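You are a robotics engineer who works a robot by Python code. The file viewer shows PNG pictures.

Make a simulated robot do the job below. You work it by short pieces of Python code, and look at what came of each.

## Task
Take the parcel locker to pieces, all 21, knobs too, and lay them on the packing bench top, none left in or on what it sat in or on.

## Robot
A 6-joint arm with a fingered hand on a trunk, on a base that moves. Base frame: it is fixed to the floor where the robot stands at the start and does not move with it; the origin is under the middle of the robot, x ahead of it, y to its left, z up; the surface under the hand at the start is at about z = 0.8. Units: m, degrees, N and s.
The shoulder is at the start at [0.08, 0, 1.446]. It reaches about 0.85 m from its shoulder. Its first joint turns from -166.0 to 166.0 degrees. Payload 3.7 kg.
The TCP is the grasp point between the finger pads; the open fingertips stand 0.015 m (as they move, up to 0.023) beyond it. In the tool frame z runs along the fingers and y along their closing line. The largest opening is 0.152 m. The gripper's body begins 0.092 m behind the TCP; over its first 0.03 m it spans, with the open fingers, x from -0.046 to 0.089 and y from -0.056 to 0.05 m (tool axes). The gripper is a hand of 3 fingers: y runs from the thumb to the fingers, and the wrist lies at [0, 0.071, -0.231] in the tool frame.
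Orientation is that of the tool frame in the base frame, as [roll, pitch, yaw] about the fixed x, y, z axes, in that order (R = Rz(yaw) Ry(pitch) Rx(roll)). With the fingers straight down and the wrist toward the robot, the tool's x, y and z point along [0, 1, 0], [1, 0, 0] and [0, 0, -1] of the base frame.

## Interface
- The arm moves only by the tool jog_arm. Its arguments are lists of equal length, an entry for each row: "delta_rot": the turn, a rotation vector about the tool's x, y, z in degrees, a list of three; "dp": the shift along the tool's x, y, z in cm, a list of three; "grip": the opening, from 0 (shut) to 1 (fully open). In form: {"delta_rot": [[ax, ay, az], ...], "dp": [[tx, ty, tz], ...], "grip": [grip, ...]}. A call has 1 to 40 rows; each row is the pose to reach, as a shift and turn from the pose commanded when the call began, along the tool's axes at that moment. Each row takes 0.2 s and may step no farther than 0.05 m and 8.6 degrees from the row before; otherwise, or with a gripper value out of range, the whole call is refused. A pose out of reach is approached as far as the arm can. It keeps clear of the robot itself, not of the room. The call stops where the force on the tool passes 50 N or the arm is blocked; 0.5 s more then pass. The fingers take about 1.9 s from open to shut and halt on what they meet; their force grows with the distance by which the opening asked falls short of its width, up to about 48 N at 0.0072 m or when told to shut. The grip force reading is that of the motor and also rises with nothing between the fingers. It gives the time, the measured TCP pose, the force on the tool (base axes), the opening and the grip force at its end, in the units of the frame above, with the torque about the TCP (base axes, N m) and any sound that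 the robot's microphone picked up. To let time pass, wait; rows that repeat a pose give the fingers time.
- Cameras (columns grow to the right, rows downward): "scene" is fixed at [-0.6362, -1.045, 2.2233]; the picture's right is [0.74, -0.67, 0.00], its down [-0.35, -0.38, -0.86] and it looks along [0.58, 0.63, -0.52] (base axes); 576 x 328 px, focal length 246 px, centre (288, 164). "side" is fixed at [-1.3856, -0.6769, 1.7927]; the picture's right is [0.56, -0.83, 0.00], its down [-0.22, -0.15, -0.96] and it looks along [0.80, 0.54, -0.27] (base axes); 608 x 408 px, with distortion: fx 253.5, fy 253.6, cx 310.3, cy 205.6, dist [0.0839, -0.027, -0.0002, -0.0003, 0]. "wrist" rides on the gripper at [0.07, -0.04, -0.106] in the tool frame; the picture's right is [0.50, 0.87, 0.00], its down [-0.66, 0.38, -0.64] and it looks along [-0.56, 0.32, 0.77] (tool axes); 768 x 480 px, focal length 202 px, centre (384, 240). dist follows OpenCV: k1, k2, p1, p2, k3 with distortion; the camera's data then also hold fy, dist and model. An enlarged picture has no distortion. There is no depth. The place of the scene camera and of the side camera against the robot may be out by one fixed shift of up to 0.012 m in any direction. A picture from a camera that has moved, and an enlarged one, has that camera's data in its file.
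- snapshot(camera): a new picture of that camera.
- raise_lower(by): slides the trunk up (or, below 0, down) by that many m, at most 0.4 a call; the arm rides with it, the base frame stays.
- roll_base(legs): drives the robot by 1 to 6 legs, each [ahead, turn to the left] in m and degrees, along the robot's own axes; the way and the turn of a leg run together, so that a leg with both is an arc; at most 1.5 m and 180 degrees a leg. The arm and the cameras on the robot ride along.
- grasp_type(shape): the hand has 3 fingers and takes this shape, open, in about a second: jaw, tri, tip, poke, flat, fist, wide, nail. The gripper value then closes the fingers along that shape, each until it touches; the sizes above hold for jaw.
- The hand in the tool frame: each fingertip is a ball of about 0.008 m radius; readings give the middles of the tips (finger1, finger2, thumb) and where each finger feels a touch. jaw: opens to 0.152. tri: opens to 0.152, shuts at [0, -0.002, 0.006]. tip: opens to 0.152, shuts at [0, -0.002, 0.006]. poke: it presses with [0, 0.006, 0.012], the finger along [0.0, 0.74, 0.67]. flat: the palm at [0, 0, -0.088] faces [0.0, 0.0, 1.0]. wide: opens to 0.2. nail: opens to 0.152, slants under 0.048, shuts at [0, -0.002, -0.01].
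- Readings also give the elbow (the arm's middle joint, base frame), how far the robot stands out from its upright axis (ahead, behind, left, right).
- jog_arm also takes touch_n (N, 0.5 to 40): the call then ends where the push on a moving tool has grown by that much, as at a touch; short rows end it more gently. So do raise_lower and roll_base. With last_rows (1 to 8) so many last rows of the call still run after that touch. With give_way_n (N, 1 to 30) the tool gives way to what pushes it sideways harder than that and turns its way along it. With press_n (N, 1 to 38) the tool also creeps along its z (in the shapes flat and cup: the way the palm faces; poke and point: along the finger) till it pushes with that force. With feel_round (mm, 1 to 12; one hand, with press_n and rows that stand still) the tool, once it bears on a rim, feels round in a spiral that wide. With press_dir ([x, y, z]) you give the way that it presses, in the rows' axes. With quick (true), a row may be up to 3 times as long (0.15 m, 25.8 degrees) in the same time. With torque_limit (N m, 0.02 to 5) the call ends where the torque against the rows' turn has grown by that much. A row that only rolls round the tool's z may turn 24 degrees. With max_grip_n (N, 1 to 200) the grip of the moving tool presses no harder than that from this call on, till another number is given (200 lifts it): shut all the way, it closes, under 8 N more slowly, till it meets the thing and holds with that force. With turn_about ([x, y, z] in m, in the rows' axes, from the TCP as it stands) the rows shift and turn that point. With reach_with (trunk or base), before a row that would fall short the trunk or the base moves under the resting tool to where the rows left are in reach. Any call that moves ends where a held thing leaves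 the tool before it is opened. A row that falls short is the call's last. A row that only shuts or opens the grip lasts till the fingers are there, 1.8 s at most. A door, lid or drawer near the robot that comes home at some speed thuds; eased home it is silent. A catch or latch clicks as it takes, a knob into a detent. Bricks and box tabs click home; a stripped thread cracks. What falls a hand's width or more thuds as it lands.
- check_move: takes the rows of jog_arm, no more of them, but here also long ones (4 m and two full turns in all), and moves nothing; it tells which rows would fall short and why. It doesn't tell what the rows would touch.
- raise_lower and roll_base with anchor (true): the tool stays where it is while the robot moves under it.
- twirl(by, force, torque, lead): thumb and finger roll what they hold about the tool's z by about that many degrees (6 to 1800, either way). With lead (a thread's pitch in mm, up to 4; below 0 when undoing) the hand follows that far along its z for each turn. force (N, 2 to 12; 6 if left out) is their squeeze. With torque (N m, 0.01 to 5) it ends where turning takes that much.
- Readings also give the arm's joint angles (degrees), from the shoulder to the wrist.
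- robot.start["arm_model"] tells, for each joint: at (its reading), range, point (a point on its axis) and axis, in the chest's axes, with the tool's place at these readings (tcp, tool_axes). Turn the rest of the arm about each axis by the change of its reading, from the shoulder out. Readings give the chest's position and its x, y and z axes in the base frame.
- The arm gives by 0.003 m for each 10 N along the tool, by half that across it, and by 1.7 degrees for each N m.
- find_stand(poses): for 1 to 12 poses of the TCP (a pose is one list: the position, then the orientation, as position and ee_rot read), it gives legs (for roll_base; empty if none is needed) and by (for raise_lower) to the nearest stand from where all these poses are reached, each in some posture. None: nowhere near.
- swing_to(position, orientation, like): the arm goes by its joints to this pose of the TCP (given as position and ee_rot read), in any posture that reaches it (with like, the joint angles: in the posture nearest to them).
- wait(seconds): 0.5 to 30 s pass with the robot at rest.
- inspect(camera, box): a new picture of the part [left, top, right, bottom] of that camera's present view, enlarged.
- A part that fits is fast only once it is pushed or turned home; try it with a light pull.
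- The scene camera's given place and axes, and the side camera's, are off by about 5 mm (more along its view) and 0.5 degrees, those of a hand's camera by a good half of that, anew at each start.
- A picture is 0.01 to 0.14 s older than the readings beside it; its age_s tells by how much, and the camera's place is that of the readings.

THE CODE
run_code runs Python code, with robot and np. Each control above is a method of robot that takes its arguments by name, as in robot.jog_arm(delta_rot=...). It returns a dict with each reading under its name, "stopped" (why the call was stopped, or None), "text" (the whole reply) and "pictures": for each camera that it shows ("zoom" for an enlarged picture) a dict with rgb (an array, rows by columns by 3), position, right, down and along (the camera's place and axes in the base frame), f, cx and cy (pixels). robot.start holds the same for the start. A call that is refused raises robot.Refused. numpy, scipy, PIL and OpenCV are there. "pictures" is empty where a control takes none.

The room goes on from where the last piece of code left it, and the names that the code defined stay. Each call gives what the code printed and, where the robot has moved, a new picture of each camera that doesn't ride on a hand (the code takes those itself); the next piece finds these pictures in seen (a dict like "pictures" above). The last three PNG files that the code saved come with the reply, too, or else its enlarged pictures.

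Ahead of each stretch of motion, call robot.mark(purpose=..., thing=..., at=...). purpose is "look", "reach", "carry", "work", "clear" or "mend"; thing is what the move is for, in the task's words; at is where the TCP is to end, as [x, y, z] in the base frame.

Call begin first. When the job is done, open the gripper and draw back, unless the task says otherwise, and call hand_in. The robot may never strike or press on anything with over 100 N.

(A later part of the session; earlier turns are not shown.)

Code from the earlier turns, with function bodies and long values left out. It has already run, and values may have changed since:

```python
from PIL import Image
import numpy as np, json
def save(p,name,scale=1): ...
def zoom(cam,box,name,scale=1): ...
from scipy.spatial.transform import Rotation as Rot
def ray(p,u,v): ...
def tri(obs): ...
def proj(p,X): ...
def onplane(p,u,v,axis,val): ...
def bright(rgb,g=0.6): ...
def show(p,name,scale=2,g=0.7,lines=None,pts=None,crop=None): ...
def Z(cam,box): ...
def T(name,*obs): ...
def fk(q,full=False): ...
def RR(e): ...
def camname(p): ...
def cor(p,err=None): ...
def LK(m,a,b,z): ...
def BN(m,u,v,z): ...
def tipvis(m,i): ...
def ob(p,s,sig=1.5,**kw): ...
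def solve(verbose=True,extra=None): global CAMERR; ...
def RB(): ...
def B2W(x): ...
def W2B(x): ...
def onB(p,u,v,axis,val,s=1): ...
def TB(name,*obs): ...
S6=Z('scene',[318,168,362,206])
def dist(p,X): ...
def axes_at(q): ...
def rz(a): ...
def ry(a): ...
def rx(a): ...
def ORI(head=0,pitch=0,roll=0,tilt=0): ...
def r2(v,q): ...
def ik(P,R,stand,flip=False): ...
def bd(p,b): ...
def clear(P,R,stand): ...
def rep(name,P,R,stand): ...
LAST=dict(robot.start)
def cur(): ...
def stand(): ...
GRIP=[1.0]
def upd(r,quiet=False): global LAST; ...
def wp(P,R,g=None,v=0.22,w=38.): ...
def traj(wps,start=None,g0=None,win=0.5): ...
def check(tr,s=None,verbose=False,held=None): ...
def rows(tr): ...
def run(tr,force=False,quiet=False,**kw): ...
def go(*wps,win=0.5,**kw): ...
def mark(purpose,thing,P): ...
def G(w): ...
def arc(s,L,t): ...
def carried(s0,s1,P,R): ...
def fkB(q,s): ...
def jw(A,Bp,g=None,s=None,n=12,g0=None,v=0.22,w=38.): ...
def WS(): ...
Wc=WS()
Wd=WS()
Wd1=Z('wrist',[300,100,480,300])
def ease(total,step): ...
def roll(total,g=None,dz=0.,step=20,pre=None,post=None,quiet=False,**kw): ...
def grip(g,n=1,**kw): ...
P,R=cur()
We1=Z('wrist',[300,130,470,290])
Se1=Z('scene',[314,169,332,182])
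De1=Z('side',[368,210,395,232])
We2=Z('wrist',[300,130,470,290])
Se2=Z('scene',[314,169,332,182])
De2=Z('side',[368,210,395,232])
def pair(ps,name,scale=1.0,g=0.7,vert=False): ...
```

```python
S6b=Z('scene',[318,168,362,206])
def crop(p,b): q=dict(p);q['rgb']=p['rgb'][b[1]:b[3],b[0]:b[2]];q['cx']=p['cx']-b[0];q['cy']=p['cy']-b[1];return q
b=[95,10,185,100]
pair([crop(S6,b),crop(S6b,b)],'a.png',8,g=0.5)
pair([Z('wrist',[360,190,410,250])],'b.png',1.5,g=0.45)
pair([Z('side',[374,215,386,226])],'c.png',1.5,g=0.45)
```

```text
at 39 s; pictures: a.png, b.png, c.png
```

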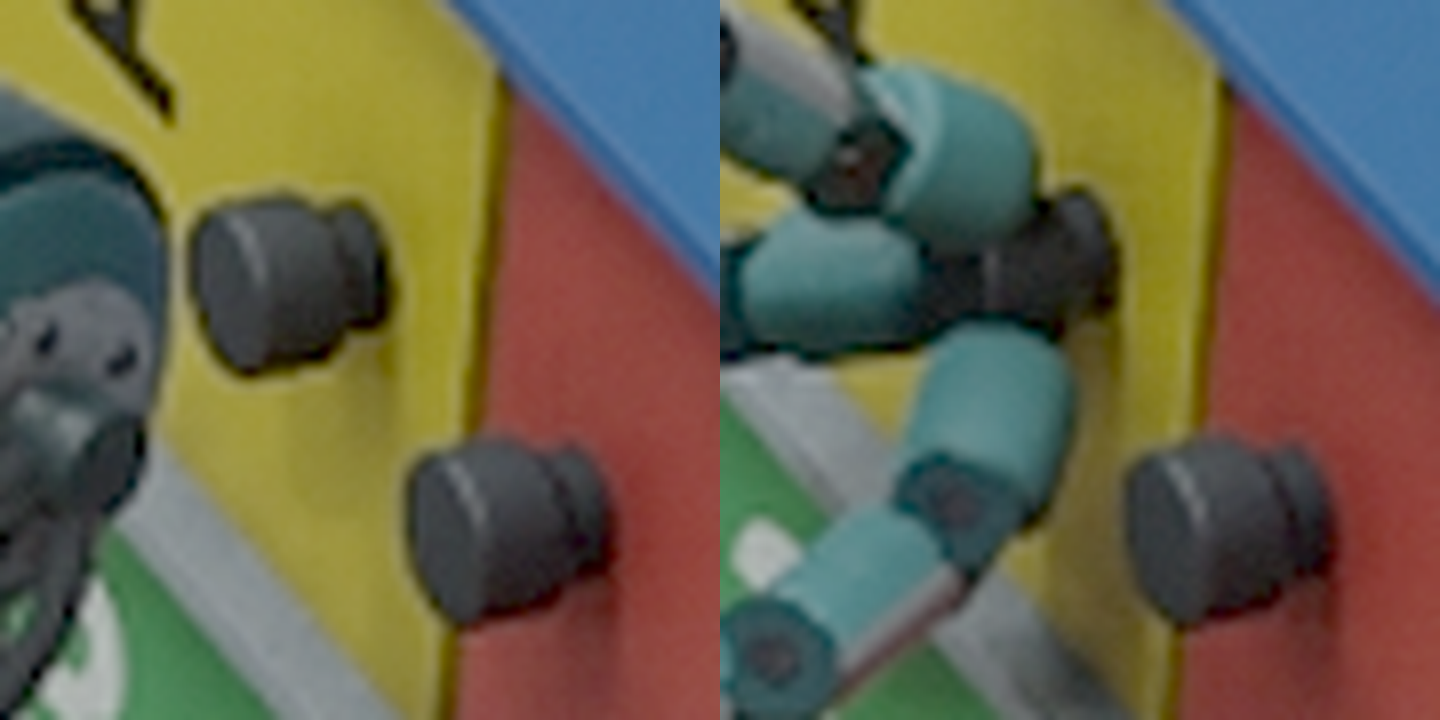

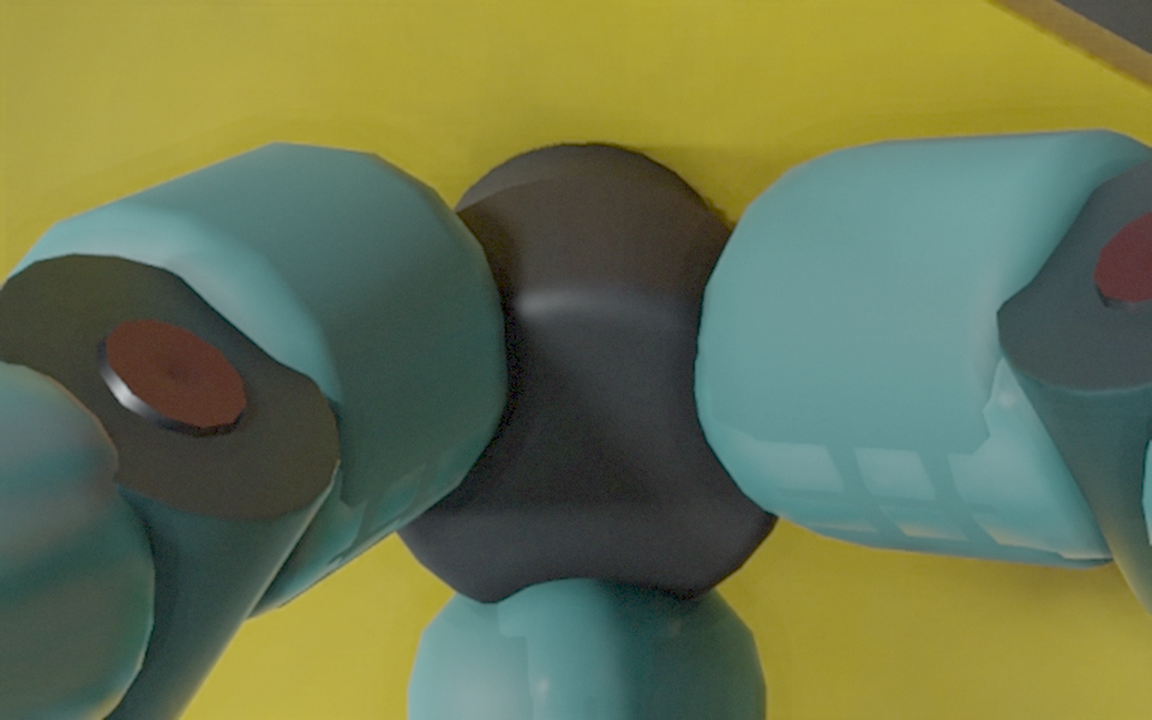

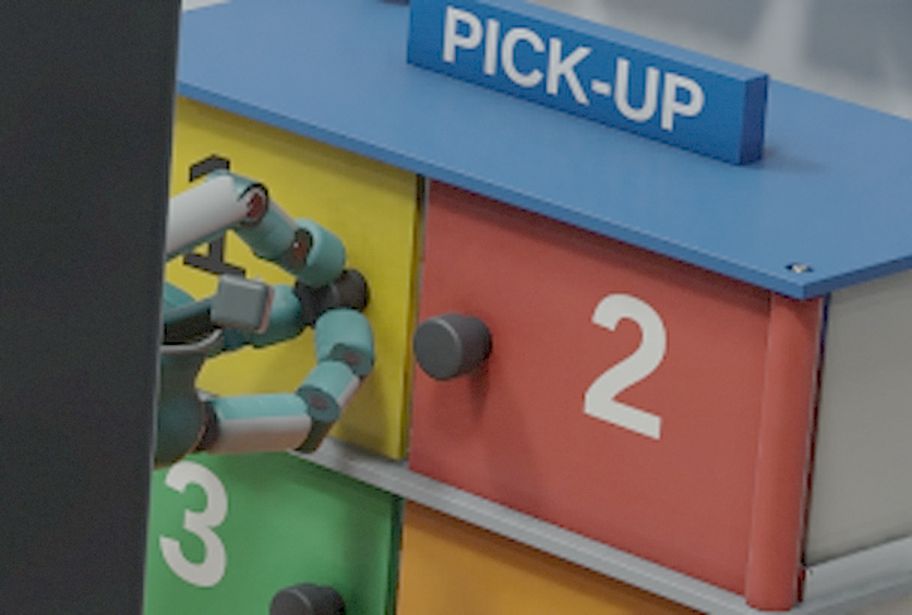

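```python
P,R=cur();Pn=np.array([0.728,0.3985,1.0075])
mark('work','knob of door 1',Pn)
tr=[(P,R,G(0.032)),(P+(Pn-P)*0.5,R,G(0.032)),(Pn,R,G(0.032)),(Pn,R,G(0.032)),(Pn,R,0.0),(Pn,R,0.0)]
run(tr,max_grip_n=35);print(LAST['fingertips'])
Wf1=Z('wrist',[360,200,410,260])
a=[-3,-6,-9,-12,-15,-18,-21,-21,-21]
r=upd(robot.jog_arm(delta_rot=[[0,0,x] for x in a],dp=[[0,0,0]]*len(a),grip=[0]*len(a),torque_limit=0.5));print(LAST['fingertips'])
Wf2=Z('wrist',[360,200,410,260]);pair([Wf1,Wf2],'a.png',1.0,g=0.45)
```

```text
rows 6 OK lo [  25   28   67 -142  -45  -54] hi [  25   29   70 -141  -45  -52] step [0 1 1 1 0 1] dmax 0.542 clr 0.073 h0/locker @ 2
t 42.5 P [0.7289 0.3985 1.0075] z [ 1.     0.006 -0.007] y [-0.007  0.007 -1.   ] F [0.6 0.6 0.1] M [-0.01 -0.   -0.03] w 0.0188 ff 28.9 q [  25   29   68 -142  -46  -52] stand [ 0.078  0.068 59.756  1.226] stopped None ['mean force: [0.23, 0.27, 0.12]', 'touch: [[0.0114, 0.0063, 0.0069], [-0.0108, 0.0074, 0.0055], [0.0001, -0.0103, 0.0062]]', "joints allow a turn about the tool's z of: [290.0, -30.0]"]
[[0.0155, 0.0085, 0.0059], [-0.015, 0.0091, 0.0059], [-0.0001, -0.0146, 0.0053]]
t 44.8 P [0.7286 0.3982 1.0072] z [ 1.    -0.    -0.008] y [-0.008 -0.355 -0.935] F [-1.1 -0.3  0.9] M [-0.04  0.02  0.01] w 0.0191 ff 35.0 q [  28   26   73 -155  -31  -57] stand [ 0.078  0.068 59.752  1.226] stopped None ['mean force: [0.37, 0.39, 1.4]', 'touch: [[0.0104, 0.0061, 0.0061], [-0.0111, 0.0074, 0.0069], [-0.0006, -0.0098, 0.0051]]', "joints allow a turn about the tool's z of: [310.0, -10.0]", 'heard: pop']
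[[0.0155, 0.0085, 0.0059], [-0.0154, 0.0097, 0.0048], [-0.0001, -0.0146, 0.0053]]
at 45 s; pictures: scene, side, a.png
```

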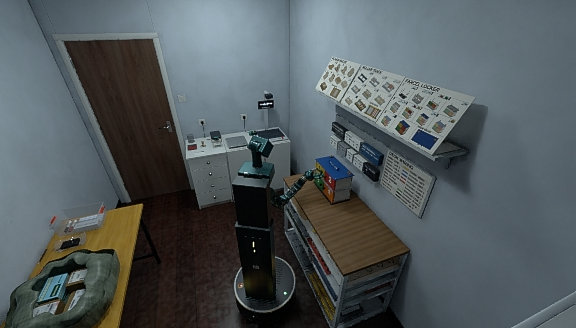

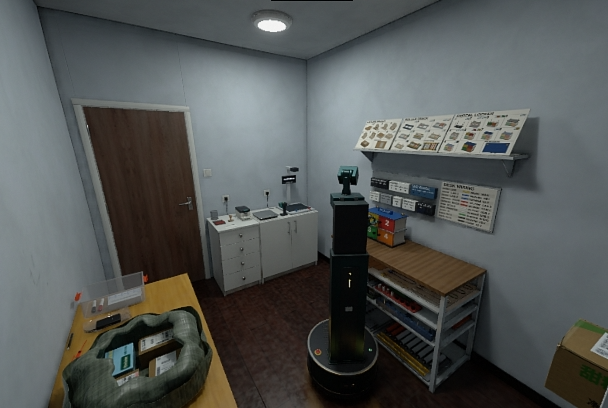

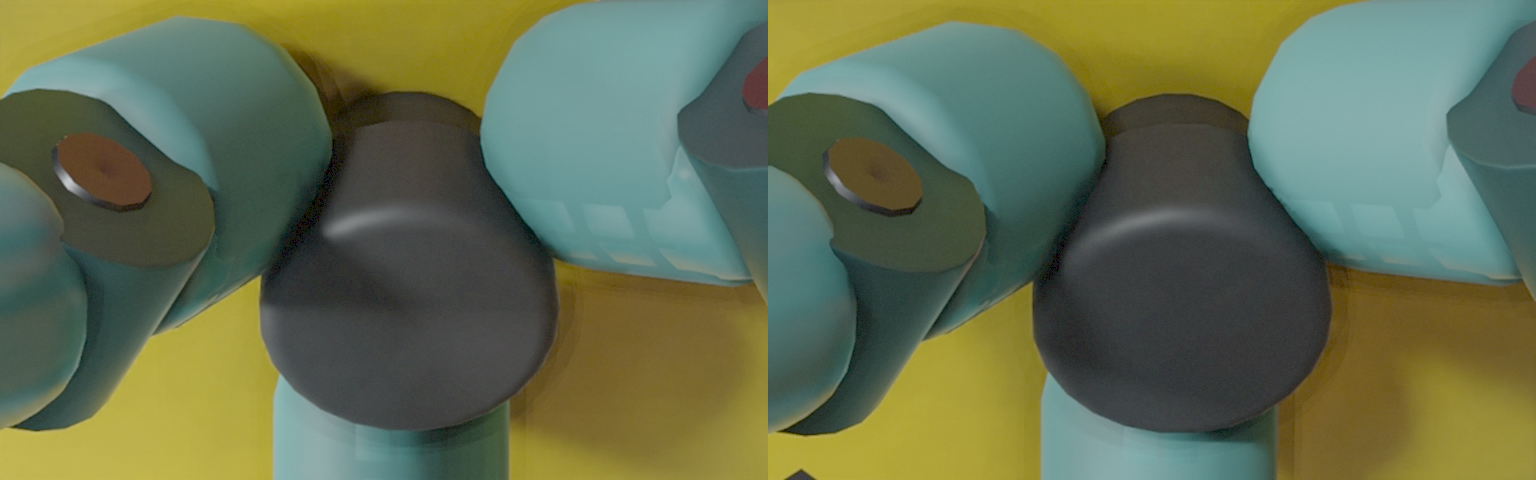

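```python
P,R=cur()
mark('carry','knob of door 1',P-[0.04,0,0])
go(wp(P-[0.012,0,0],R,v=0.04),wp(P-[0.04,0,0],R,v=0.1))
print(LAST['fingertips'])
Sg=Z('scene',[310,167,334,184]);show(Sg,'a.png',g=0.5);Wg=Z('wrist',[300,110,470,290]);show(Wg,'b.png',1.5,g=0.5);Dg=Z('side',[368,210,395,232]);show(Dg,'c.png',g=0.5)
```

```text
rows 6 OK lo [  25   20   73 -155  -31  -66] hi [  28   26   83 -148  -29  -57] step [1 2 3 2 1 3] dmax 0.528 clr 0.074 h0/locker @ 0
t 46.5 P [0.6891 0.3996 1.0072] z [ 1.     0.001 -0.008] y [-0.007 -0.355 -0.935] F [-0.6 -0.2  0.2] M [ 0.03  0.   -0.01] w 0.019 ff 35.3 q [  25   20   83 -148  -29  -66] stand [ 0.078  0.068 59.756  1.226] stopped None ['touch: [[0.0104, 0.0062, 0.0062], [-0.0109, 0.0075, 0.0061], [0.0, -0.0096, 0.0045]]', "joints allow a turn about the tool's z of: [320.0, -20.0]"]
[[0.0155, 0.0085, 0.0059], [-0.0154, 0.0097, 0.0048], [-0.0001, -0.0146, 0.0053]]
at 47 s; pictures: scene, side, a.png, b.png, c.png
```

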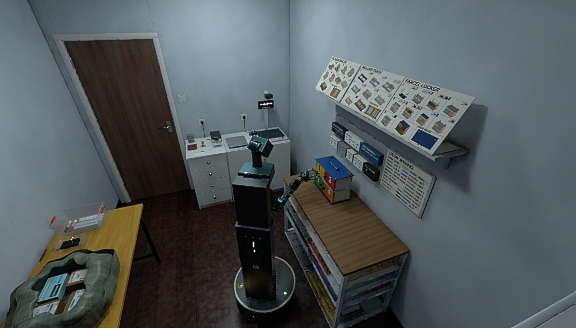

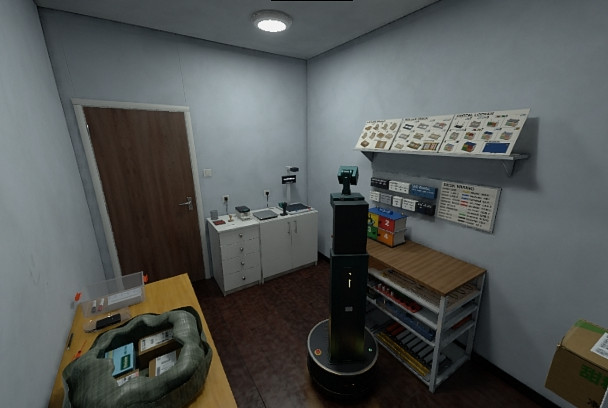

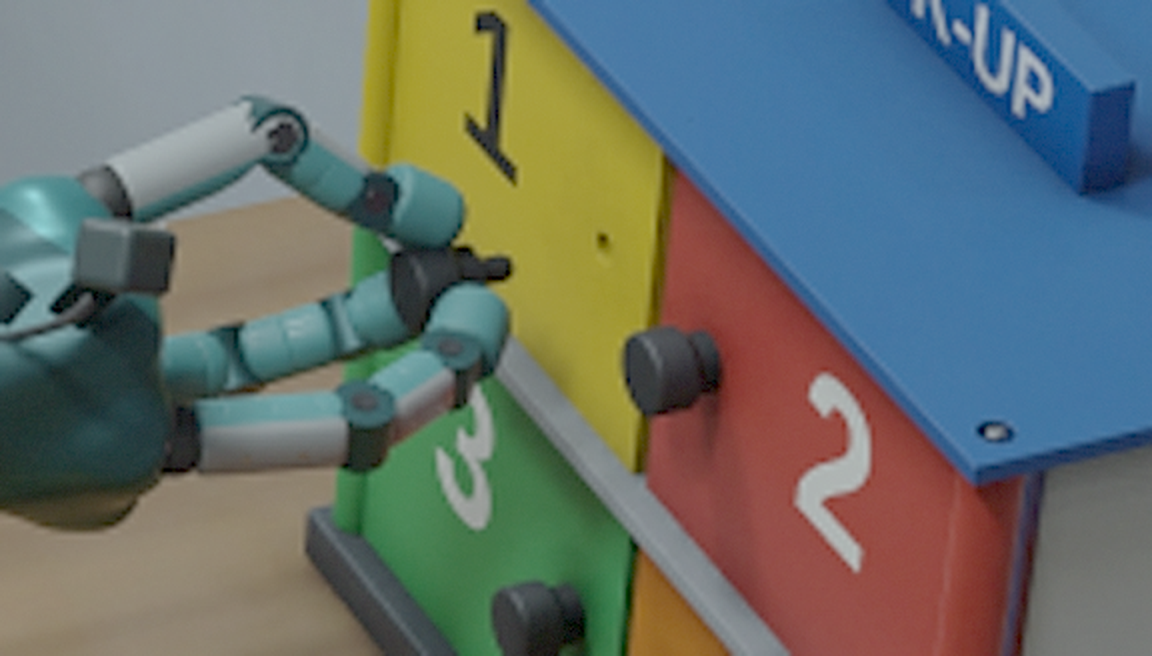

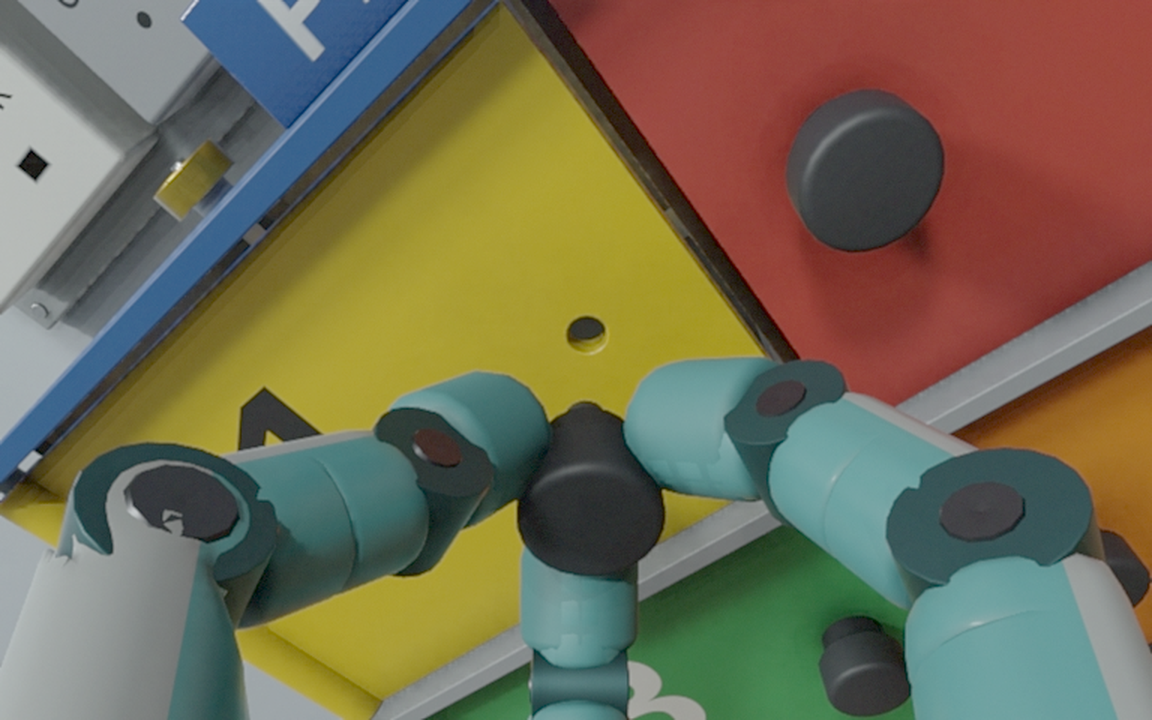

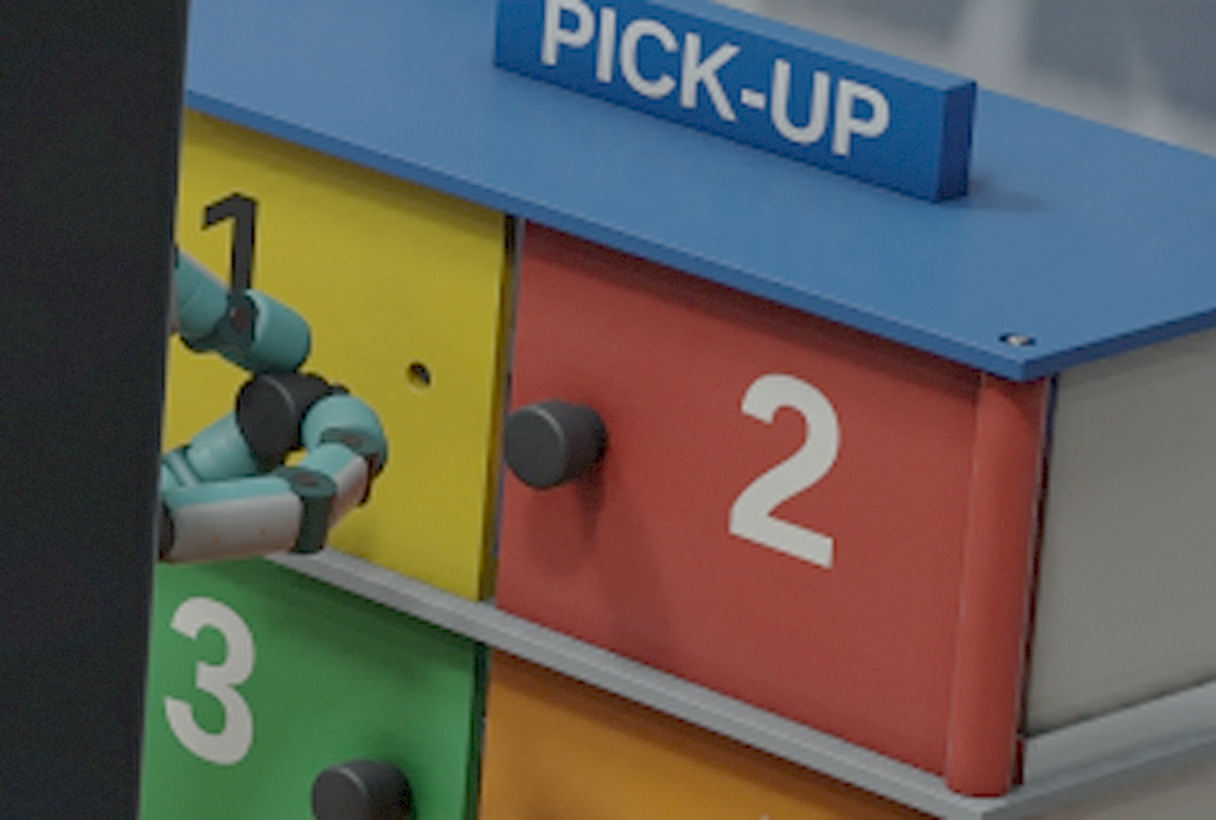

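```python
ZB=0.8035
def lerpw(P0,P1,o0,o1,n=10,g=None,v=0.22,w=40.,zf=None):
    P0=np.array(P0,float);P1=np.array(P1,float);o0=np.array(o0,float);o1=np.array(o1,float);g0=GRIP[0];out=[]
    for i in range(1,n+1):
        t=i/n;P=P0+(P1-P0)*t
        if zf: P[2]=P0[2]+(P1[2]-P0[2])*zf(t)
        out.append(wp(P,ORI(*(o0+(o1-o0)*t)),None if g is None else g0+(g-g0)*t,v,w))
    return out
KP={1:[0.612,0.128],2:[0.612,0.186],3:[0.560,0.128],4:[0.560,0.186]}
P,R=cur();RP=ORI(0,55,60)
Pp=np.r_[KP[1],ZB+0.034]
w=lerpw(P,Pp+[-0.005,0,0.03],(0,90,-201),(0,55,60),n=16,zf=lambda t:t*t)+[wp(Pp,RP,v=0.08)]
tr=traj(w);check(tr,verbose=True)
```

```text
[0.689 0.398 1.007] [  25   20   83 -147  -30  -66] 0.501 0.094 h4/bench
[0.687 0.393 1.007] [  25   20   83 -143  -32  -66] 0.500 0.094 h4/bench
[0.685 0.385 1.007] [  24   20   84 -137  -36  -65] 0.498 0.096 h4/bench
[0.682 0.377 1.006] [  24   19   85 -132  -40  -64] 0.495 0.100 h4/bench
[0.68  0.369 1.005] [  23   19   86 -126  -43  -64] 0.491 0.105 h4/bench
[0.677 0.361 1.004] [  23   19   88 -120  -47  -63] 0.486 0.111 h4/bench
[0.675 0.353 1.003] [  22   19   89 -115  -51  -62] 0.481 0.118 h4/bench
[0.672 0.345 1.001] [  22   19   91 -109  -55  -61] 0.476 0.125 h4/bench
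[0.67  0.337 1.   ] [  22   19   93 -104  -59  -59] 0.470 0.129 h0/locker
[0.668 0.328 0.997] [ 22  19  95 -99 -63 -58] 0.464 0.131 h0/locker
[0.665 0.32  0.995] [ 22  19  97 -94 -67 -57] 0.457 0.133 h0/locker
[0.663 0.312 0.993] [ 22  19  99 -89 -71 -55] 0.450 0.135 h0/locker
[0.66  0.304 0.99 ] [ 23  19 101 -84 -75 -53] 0.443 0.137 h0/locker
[0.658 0.296 0.987] [ 24  20 103 -80 -79 -51] 0.435 0.132 h5/bench
[0.655 0.288 0.983] [ 24  20 105 -75 -83 -49] 0.428 0.124 h5/bench
[0.653 0.28  0.98 ] [ 26  20 107 -70 -88 -46] 0.420 0.117 h5/bench
[0.65  0.272 0.976] [ 27  20 109 -65 -92 -43] 0.413 0.112 h5/bench
[0.648 0.264 0.972] [ 28  20 111 -60 -96 -40] 0.405 0.107 h5/bench
[0.646 0.256 0.968] [ 30  21 113 -55 -99 -37] 0.398 0.104 h5/bench
[0.643 0.248 0.963] [  32   21  114  -50 -103  -33] 0.392 0.102 h5/bench
[0.641 0.24  0.959] [  34   21  116  -44 -106  -28] 0.386 0.102 h5/bench
[0.638 0.231 0.954] [  37   21  117  -38 -109  -24] 0.380 0.102 h5/bench
[0.636 0.223 0.948] [  39   21  118  -32 -112  -18] 0.375 0.104 h5/bench
[0.633 0.215 0.943] [  42   20  119  -25 -114  -13] 0.371 0.107 h5/bench
[0.631 0.207 0.937] [  45   20  120  -19 -116   -7] 0.368 0.110 h5/bench
[0.629 0.199 0.931] [  47   19  121  -12 -117    0] 0.366 0.114 h5/bench
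[0.626 0.191 0.925] [  50   19  121   -5 -117    6] 0.364 0.116 h0/bench
[0.624 0.183 0.918] [  53   18  121    2 -117   13] 0.364 0.111 h0/bench
[0.621 0.175 0.911] [  56   17  121    9 -116   19] 0.364 0.107 h0/bench
[0.619 0.167 0.904] [  59   16  121   15 -114   25] 0.366 0.102 h0/bench
[0.616 0.159 0.897] [  62   15  120   21 -112   30] 0.368 0.097 h0/bench
[0.614 0.151 0.89 ] [  65   14  119   27 -109   35] 0.371 0.092 h0/bench
[0.611 0.143 0.882] [  68   13  119   32 -106   40] 0.374 0.087 h0/bench
[0.609 0.135 0.874] [  70   12  117   37 -103   44] 0.379 0.081 h0/bench
[0.609 0.13  0.863] [  72   11  116   39 -100   46] 0.386 0.072 h0/bench
[0.61  0.128 0.85 ] [ 72  10 114  40 -97  46] 0.394 0.060 h0/bench
[0.611 0.128 0.841] [ 72  10 112  40 -96  44] 0.401 0.051 h0/bench
[0.612 0.128 0.837] [ 72   9 111  40 -95  44] 0.403 0.048 h0/bench
rows 38 NOT OK lo [  22    9   83 -147 -117  -66] hi [ 72  21 121  40 -30  46] step [3 1 2 7 4 6] dmax 0.501 clr 0.048 h0/bench @ 37
at 47 s; pictures: none, as the robot has not moved
```

```python
def lerpw(P0,P1,o0,o1,n=10,g=None,v=0.22,w=40.,zf=None,of=None,pf=None):
    P0=np.array(P0,float);P1=np.array(P1,float);o0=np.array(o0,float);o1=np.array(o1,float);g0=GRIP[0];out=[]
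    for i in range(1,n+1):
        t=i/n;P=P0+(P1-P0)*(pf(t) if pf else t)
        if zf: P[2]=P0[2]+(P1[2]-P0[2])*zf(t)
        out.append(wp(P,ORI(*(o0+(o1-o0)*(np.array(of(t)) if of else t))),None if g is None else g0+(g-g0)*t,v,w))
    return out
w=lerpw(P,Pp+[-0.003,0,0.02],(0,90,-201),(0,55,60),n=16,zf=lambda t:t**1.3,of=lambda t:(t,t**2.5,t))+[wp(Pp,RP,v=0.08)]
mark('carry','knob of door 1',Pp)
go(*w)
r=go(wp(Pp-[0,0,0.018],RP,v=0.015),touch_n=2.5,win=0.2)
print(cur()[0][2]-ZB,LAST['fingertips'])
show(Z('scene',[305,190,335,215]),'a.png',g=0.5);show(Z('wrist',[300,110,470,290]),'b.png',1.5,g=0.5);show(Z('side',[355,235,385,260]),'c.png',g=0.5)
```

```text
rows 38 OK lo [  22    9   81 -148 -101  -65] hi [ 72  20 120  40 -30  45] step [3 1 3 7 5 5] dmax 0.506 clr 0.048 h0/bench @ 37
t 54.6 P [0.6121 0.1273 0.8374] z [ 0.818 -0.002 -0.575] y [ 0.286 -0.866  0.41 ] F [-1.1 -0.2 -0.3] M [-0.01  0.03  0.  ] w 0.0198 ff 34.6 q [ 72   9 112  40 -95  44] stand [ 0.078  0.068 59.756  1.226] stopped None ['touch: [[0.0114, 0.0055, 0.0066], [-0.0102, 0.0078, 0.0051], [0.0006, -0.0112, 0.0057]]', "joints allow a turn about the tool's z of: [110.0, -220.0]"]
rows 7 OK lo [ 72   8 109  40 -95  41] hi [ 72   9 111  40 -92  44] step [0 0 0 0 0 0] dmax 0.413 clr 0.030 h0/bench @ 6
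t 56.5 P [0.6115 0.1276 0.818 ] z [ 0.821  0.004 -0.571] y [ 0.287 -0.867  0.407] F [0.4 0.6 1.6] M [-0.03 -0.    0.01] w 0.0195 ff 35.4 q [ 72   8 109  40 -92  41] stand [ 0.078  0.068 59.756  1.226] stopped None ['touch: [[0.0113, 0.0061, 0.0062], [-0.0107, 0.0066, 0.0061], [-0.0006, -0.0111, 0.0042]]', "joints allow a turn about the tool's z of: [110.0, -230.0]"]
0.014499999999999846 [[0.0155, 0.0085, 0.0059], [-0.0155, 0.0081, 0.0053], [-0.0001, -0.0146, 0.0053]]
at 57 s; pictures: scene, side, a.png, b.png, c.png
```

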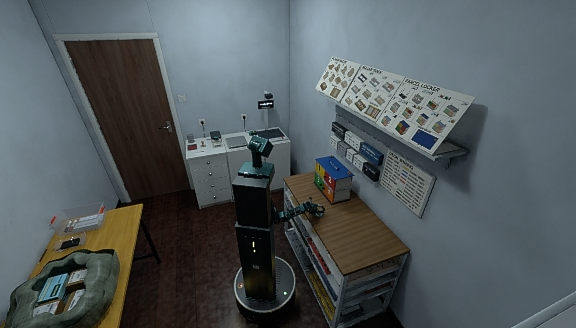

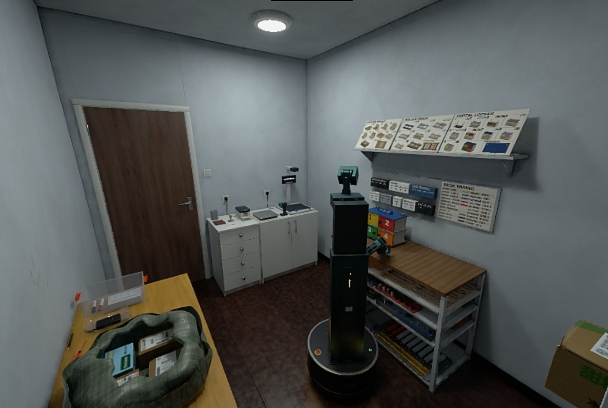

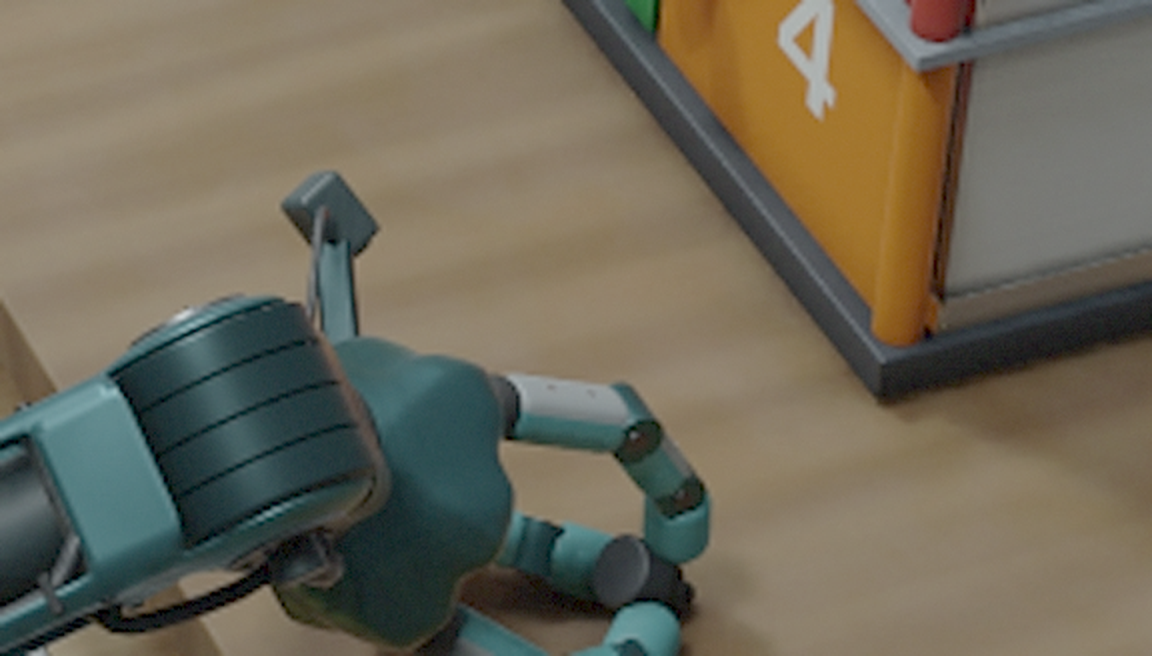

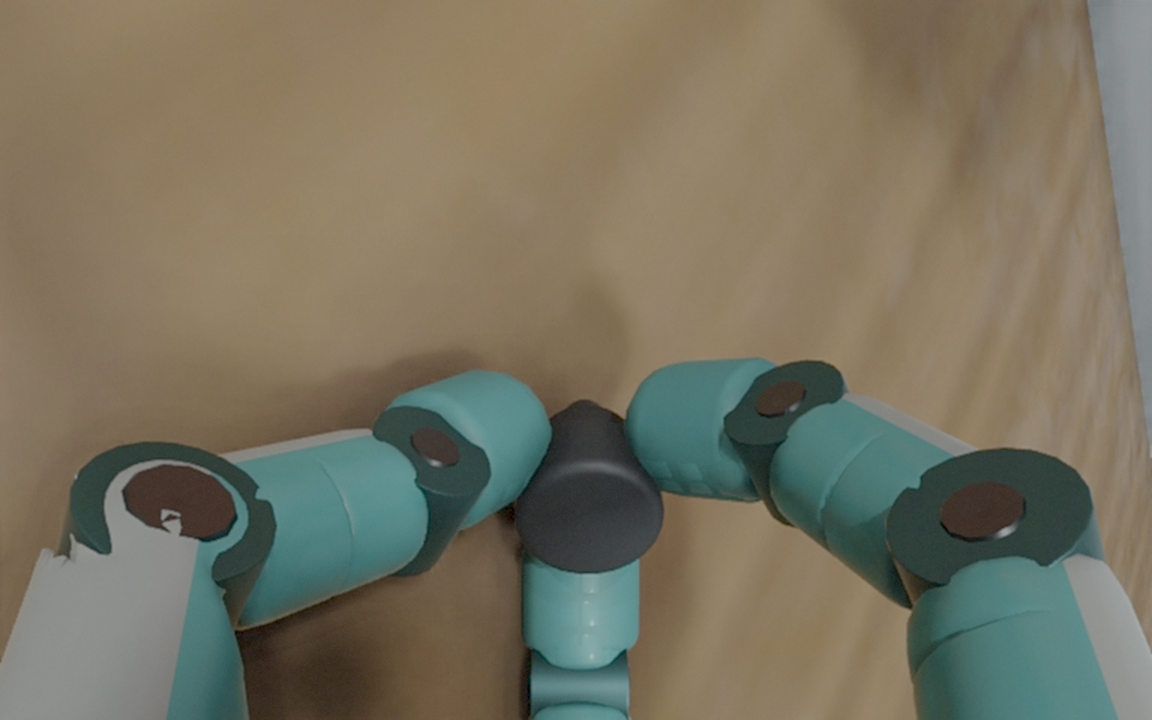

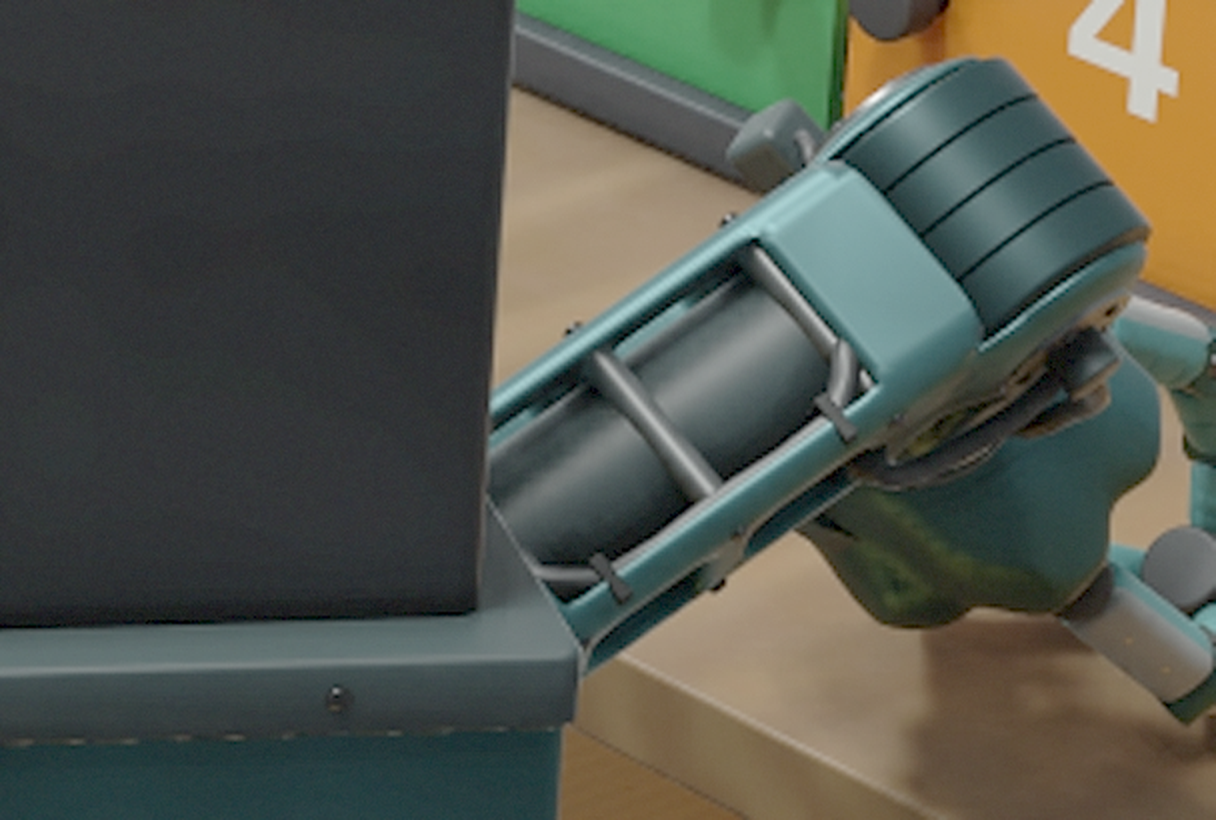

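```python
ZB=0.8015
P,R=cur()
mark('clear','knob of door 1',P-R[:,2]*0.04+[0,0,0.02])
P1=P+[0,0,0.0045]
tr=[(P+[0,0,0.001],R,G(0.024)),(P+[0,0,0.0025],R,G(0.031)),(P1,R,G(0.040)),(P1,R,G(0.042)),(P1,R,G(0.042))]
tr+=traj([wp(P1-R[:,2]*0.03+[0,0,0.005],R,v=0.07),wp(P1-R[:,2]*0.04+[0,0,0.04],R,v=0.15)],start=(P1,R),g0=G(0.042))
run(tr)
Sk=Z('scene',[305,190,335,215]);show(Sk,'a.png',g=0.5);Wk=WS();show(Wk,'b.png',1.5,g=0.6)
```

```text
rows 12 OK lo [  72    7  109   40 -105   41] hi [ 74   8 124  42 -92  51] step [0 1 4 1 3 3] dmax 0.414 clr 0.029 h0/bench @ 0
t 60.0 P [0.5799 0.1268 0.8879] z [ 0.82   0.003 -0.572] y [ 0.287 -0.867  0.407] F [ 0.3 -0.3  0.6] M [-0.01 -0.03 -0.01] w 0.0431 ff 0.0 q [  74    9  125   42 -106   51] stand [ 0.078  0.068 59.756  1.226] stopped None ["joints allow a turn about the tool's z of: [110.0, -20.0]"]
at 60 s; pictures: scene, side, a.png, b.png
```

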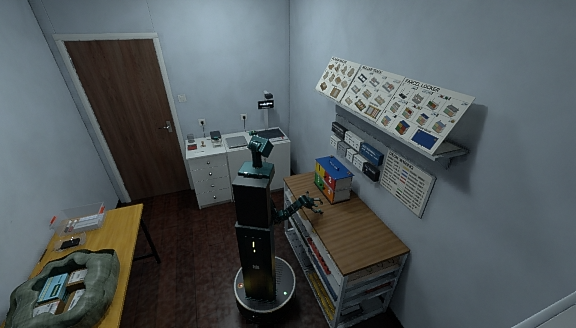

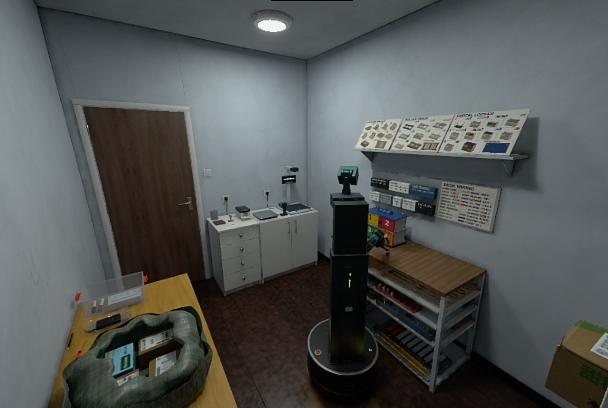

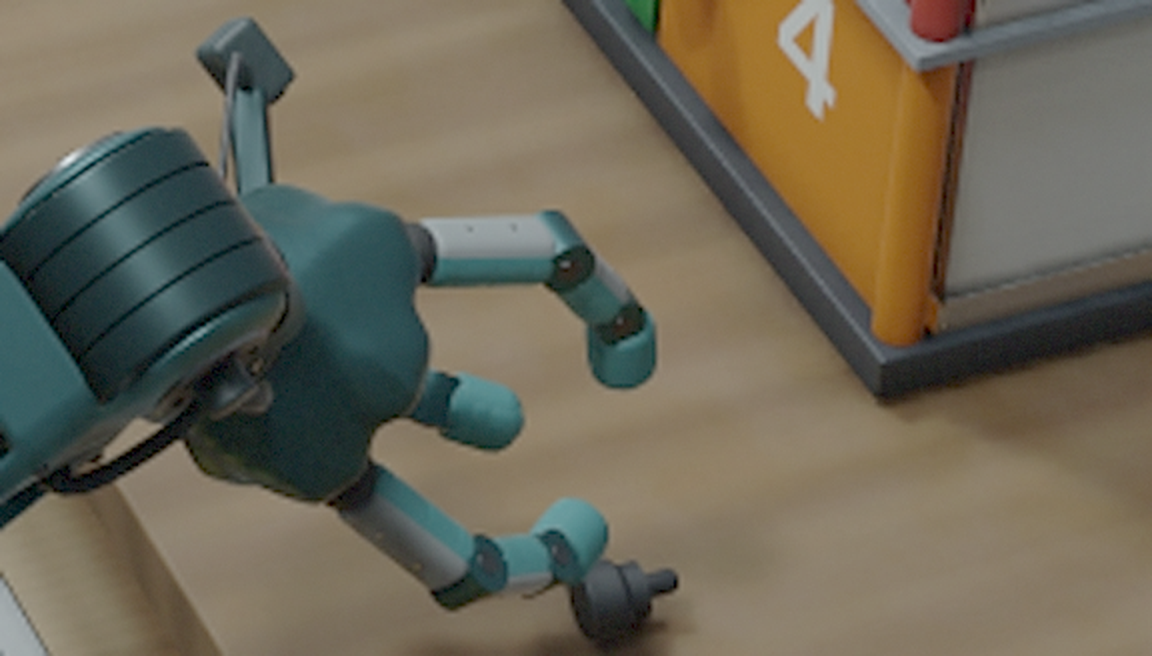

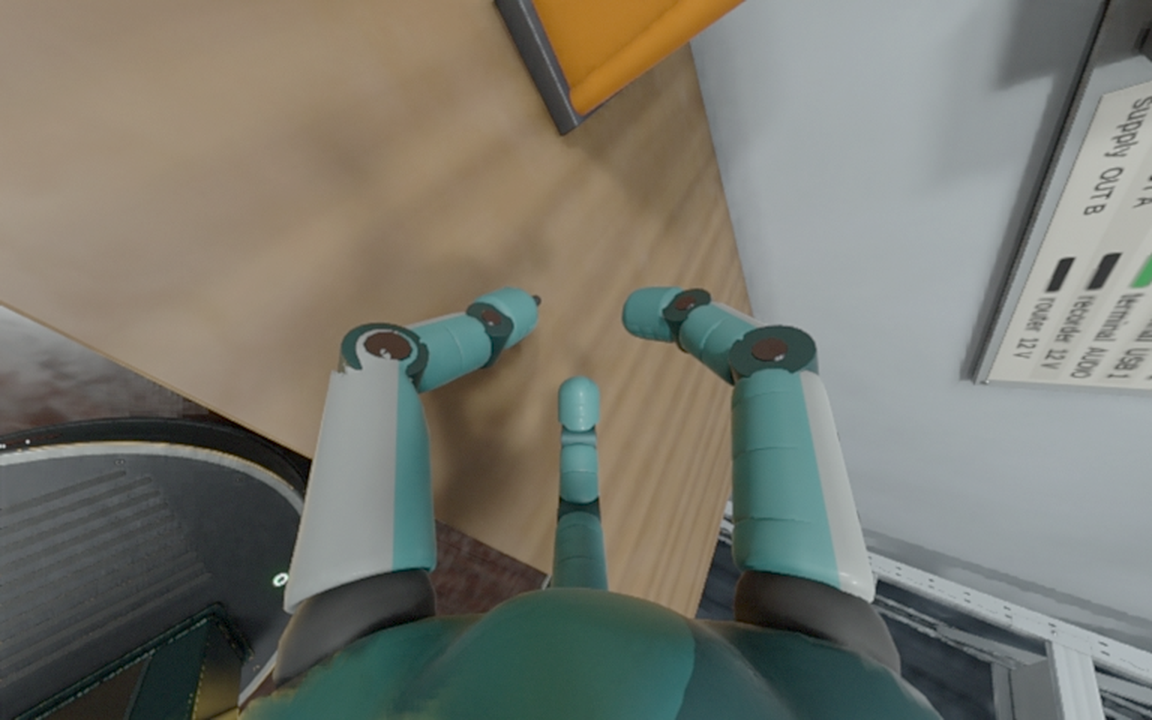

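```python
KN={2:[0.7285,0.3385,1.0075],3:[0.7283,0.3980,0.8808],4:[0.7285,0.3385,0.8808]}
def knob_take(k,ra=78):
    P=np.array(KN[k]);R=ORI(0,90,ra);P0,R0_=cur()
    mark('reach','knob of door %d'%k,P)
    w=lerpw(P0,P-[0.045,0,0],(0,55,60),(0,90,ra),n=8,g=G(0.042),of=lambda t:(t,t**0.8,t),zf=lambda t:t**0.8)+[wp(P-[0.015,0,0],R,v=0.12),wp(P,R,v=0.05)]
    go(*w)
    Pc,Rc=cur();print('err',np.round(Pc-P,4))
    mark('work','knob of door %d'%k,P)
    a=[0,0,-3,-6.5,-10,-13.5,-17,-20.5,-23,-23]
    r=upd(robot.jog_arm(delta_rot=[[0,0,x] for x in a],dp=[[0,0,0]]*len(a),grip=[0]*len(a),max_grip_n=35));GRIP[0]=0
    return r
r=knob_take(2)
show(Z('scene',[300,165,345,212]),'a.png',g=0.5)
```

```text
rows 12 OK lo [  40    7   98   27 -104   52] hi [ 73  22 127  42 -42  59] step [6 3 6 3 9 2] dmax 0.451 clr 0.072 h0/locker @ 11
t 62.7 P [0.7277 0.3414 1.0066] z [ 1.     0.001 -0.   ] y [ 0.001 -0.977  0.215] F [ 0.1  0.  -0.5] M [-0.04 -0.02  0.01] w 0.0431 ff 0.1 q [ 40  21  99  30 -42  55] stand [ 0.078  0.068 59.756  1.226] stopped None ["joints allow a turn about the tool's z of: [40.0, -280.0]"]
err [-0.0008  0.0029 -0.0009]
t 66.4 P [0.7284 0.3407 1.0049] z [1.    0.004 0.003] y [ 0.001 -0.818  0.575] F [-0.3  0.6  0.1] M [-0.01  0.03  0.  ] w 0.0188 ff 35.4 q [ 39  24 101  15 -57  48] stand [ 0.078  0.068 59.744  1.226] stopped None ['touch: [[0.0112, 0.0075, 0.0048], [-0.0125, 0.0083, 0.0055], [0.0001, -0.008, 0.0053]]', "joints allow a turn about the tool's z of: [60.0, -250.0]", 'heard: pop']
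at 66 s; pictures: scene, side, a.png
```

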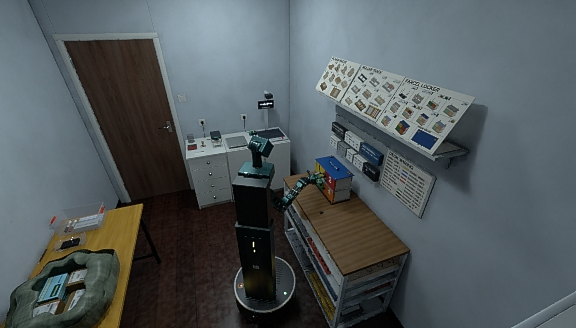

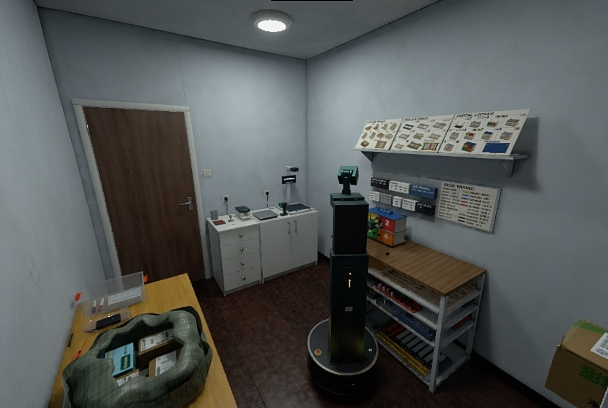

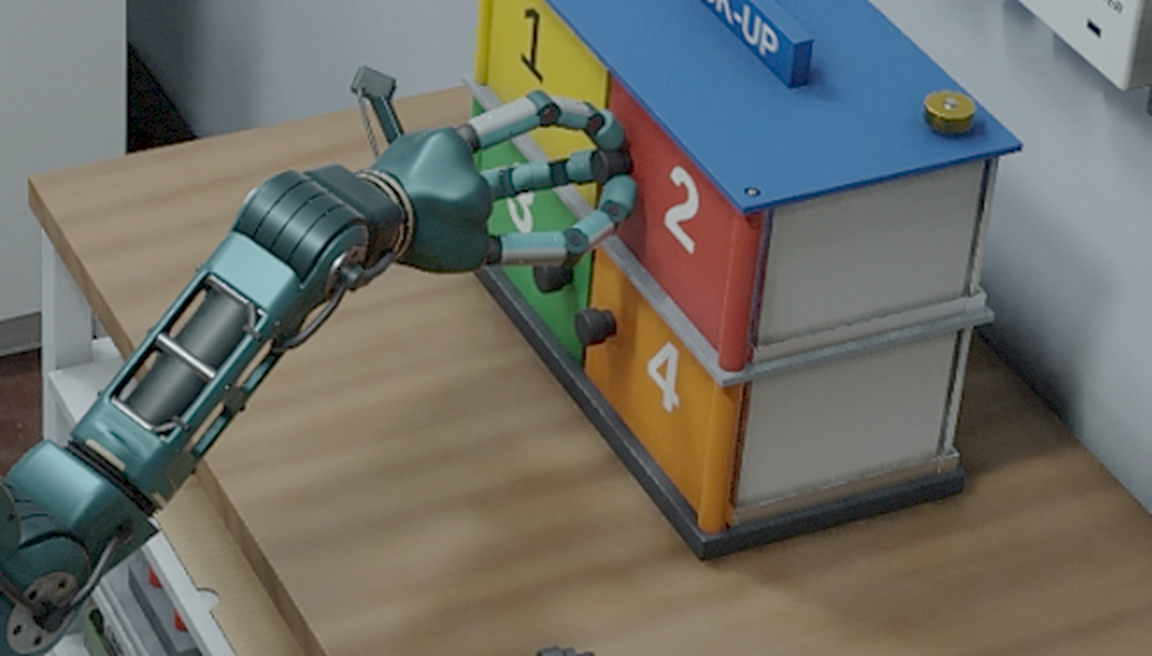

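```python
CMD=[None]
def cmd(): return CMD[0] if CMD[0] is not None else cur()
def rows(tr):
    P0,R0_=cmd()
    return dict(delta_rot=[np.degrees(Rot.from_matrix(R0_.T@R).as_rotvec()).round(3).tolist() for P,R,g in tr],
                dp=[(100*R0_.T@(P-P0)).round(3).tolist() for P,R,g in tr],grip=[round(g,4) for P,R,g in tr])
def track(r,P,R,k=0.4):
    Pm,Rm=cur()
    if r['stopped'] or np.linalg.norm(Pm-P)>0.008: CMD[0]=None;return
    CMD[0]=(P+0.6*(Pm-P),R@Rot.from_rotvec(k*Rot.from_matrix(R.T@Rm).as_rotvec()).as_matrix())
def run(tr,force=False,quiet=False,**kw):
    if not check(tr) and not force: raise RuntimeError('path not ok')
    n=int(np.ceil(len(tr)/40));k=int(np.ceil(len(tr)/n))
    for i in range(0,len(tr),k):
        part=tr[i:i+k];r=upd(robot.jog_arm(**rows(part),**kw),quiet);GRIP[0]=part[-1][2];track(r,*part[-1][:2])
        if r['stopped']: break
    return r
def go(*wps,win=0.5,**kw): return run(traj(wps,start=cmd(),win=win),**kw)
def knob_lay(k,rl=55):
    P,R=cmd();Pp=np.r_[KP[k],ZB+0.0195];RP=ORI(0,55,60)
    mark('carry','knob of door %d'%k,Pp)
    P1=P-[0.035,0,0]
    w=[wp(P-[0.014,0,0],R,v=0.04),wp(P1,R,v=0.1)]+lerpw(P1,Pp+[-0.003,0,0.035],(0,90,rl),(0,55,60),n=8,zf=lambda t:t**1.5)+[wp(Pp+[0,0,0.012],RP,v=0.08)]
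    go(*w)
    go(wp(Pp,RP,v=0.03),win=0.3,touch_n=3)
    P,R=cmd();mark('clear','knob of door %d'%k,P-R[:,2]*0.04+[0,0,0.04])
    P1=P+[0,0,0.0035]
    tr=[(P,R,G(0.024)),(P+[0,0,0.0015],R,G(0.031)),(P1,R,G(0.040)),(P1,R,G(0.042)),(P1,R,G(0.042))]
    tr+=traj([wp(P1-R[:,2]*0.03+[0,0,0.005],R,v=0.07),wp(P1-R[:,2]*0.04+[0,0,0.04],R,v=0.15)],start=(P1,R),g0=G(0.042))
    run(tr)
knob_lay(2)
Sk=Z('scene',[295,180,345,218]);show(Sk,'a.png',g=0.5)
```

```text
rows 13 OK lo [ 38   8 101  14 -92  48] hi [ 62  24 120  35 -57  55] step [4 2 5 4 8 2] dmax 0.444 clr 0.043 h0/bench @ 12
t 68.5 P [0.6501 0.2962 0.9883] z [ 0.981  0.042 -0.189] y [ 0.138 -0.837  0.529] F [0.3 0.3 0.5] M [-0.   -0.04 -0.02] w 0.0167 ff 34.6 q [ 44  15 122  22 -79  54] stand [ 0.077  0.071 59.875  1.225] stopped stopped in row 8: the force on the tool passed its limit at 52 N (the readings are from after the stop); the commanded pose is now the measured one ["joints allow a turn about the tool's z of: [160.0, -320.0]", 'stops so far: 1, the hardest at 52 N', 'stopped in row 8: the force on the tool passed its limit at 52 N (the readings are from after the stop); the commanded pose is now the measured one']
rows 36 OK lo [ 45   7 110  23 -88  49] hi [ 63  15 121  35 -79  54] step [1 0 1 0 0 0] dmax 0.407 clr 0.031 h0/bench @ 35
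t 77.6 P [0.6125 0.1829 0.8218] z [ 0.819  0.    -0.574] y [ 0.284 -0.869  0.405] F [-0.8 -0.2 -0.1] M [-0.01 -0.02 -0.01] w 0.0 ff 35.1 q [ 63   7 111  35 -88  49] stand [ 0.079  0.068 60.001  1.225] stopped None ["joints allow a turn about the tool's z of: [100.0, -240.0]", 'stops so far: 1, the hardest at 52 N']
rows 12 OK lo [  63    6  111   35 -101   49] hi [ 63   8 127  36 -88  58] step [0 1 4 0 3 2] dmax 0.405 clr 0.032 h0/bench @ 0
t 81.3 P [0.5794 0.1831 0.8878] z [ 0.819 -0.001 -0.573] y [ 0.284 -0.868  0.407] F [-1.2  0.8  0.7] M [-0.01  0.01  0.05] w 0.0408 ff 0.1 q [  63    8  127   36 -101   58] stand [ 0.079  0.068 60.001  1.225] stopped None ["joints allow a turn about the tool's z of: [100.0, -20.0]", 'stops so far: 1, the hardest at 52 N']
at 81 s; hardest force stop 52 N; pictures: scene, side, a.png
```

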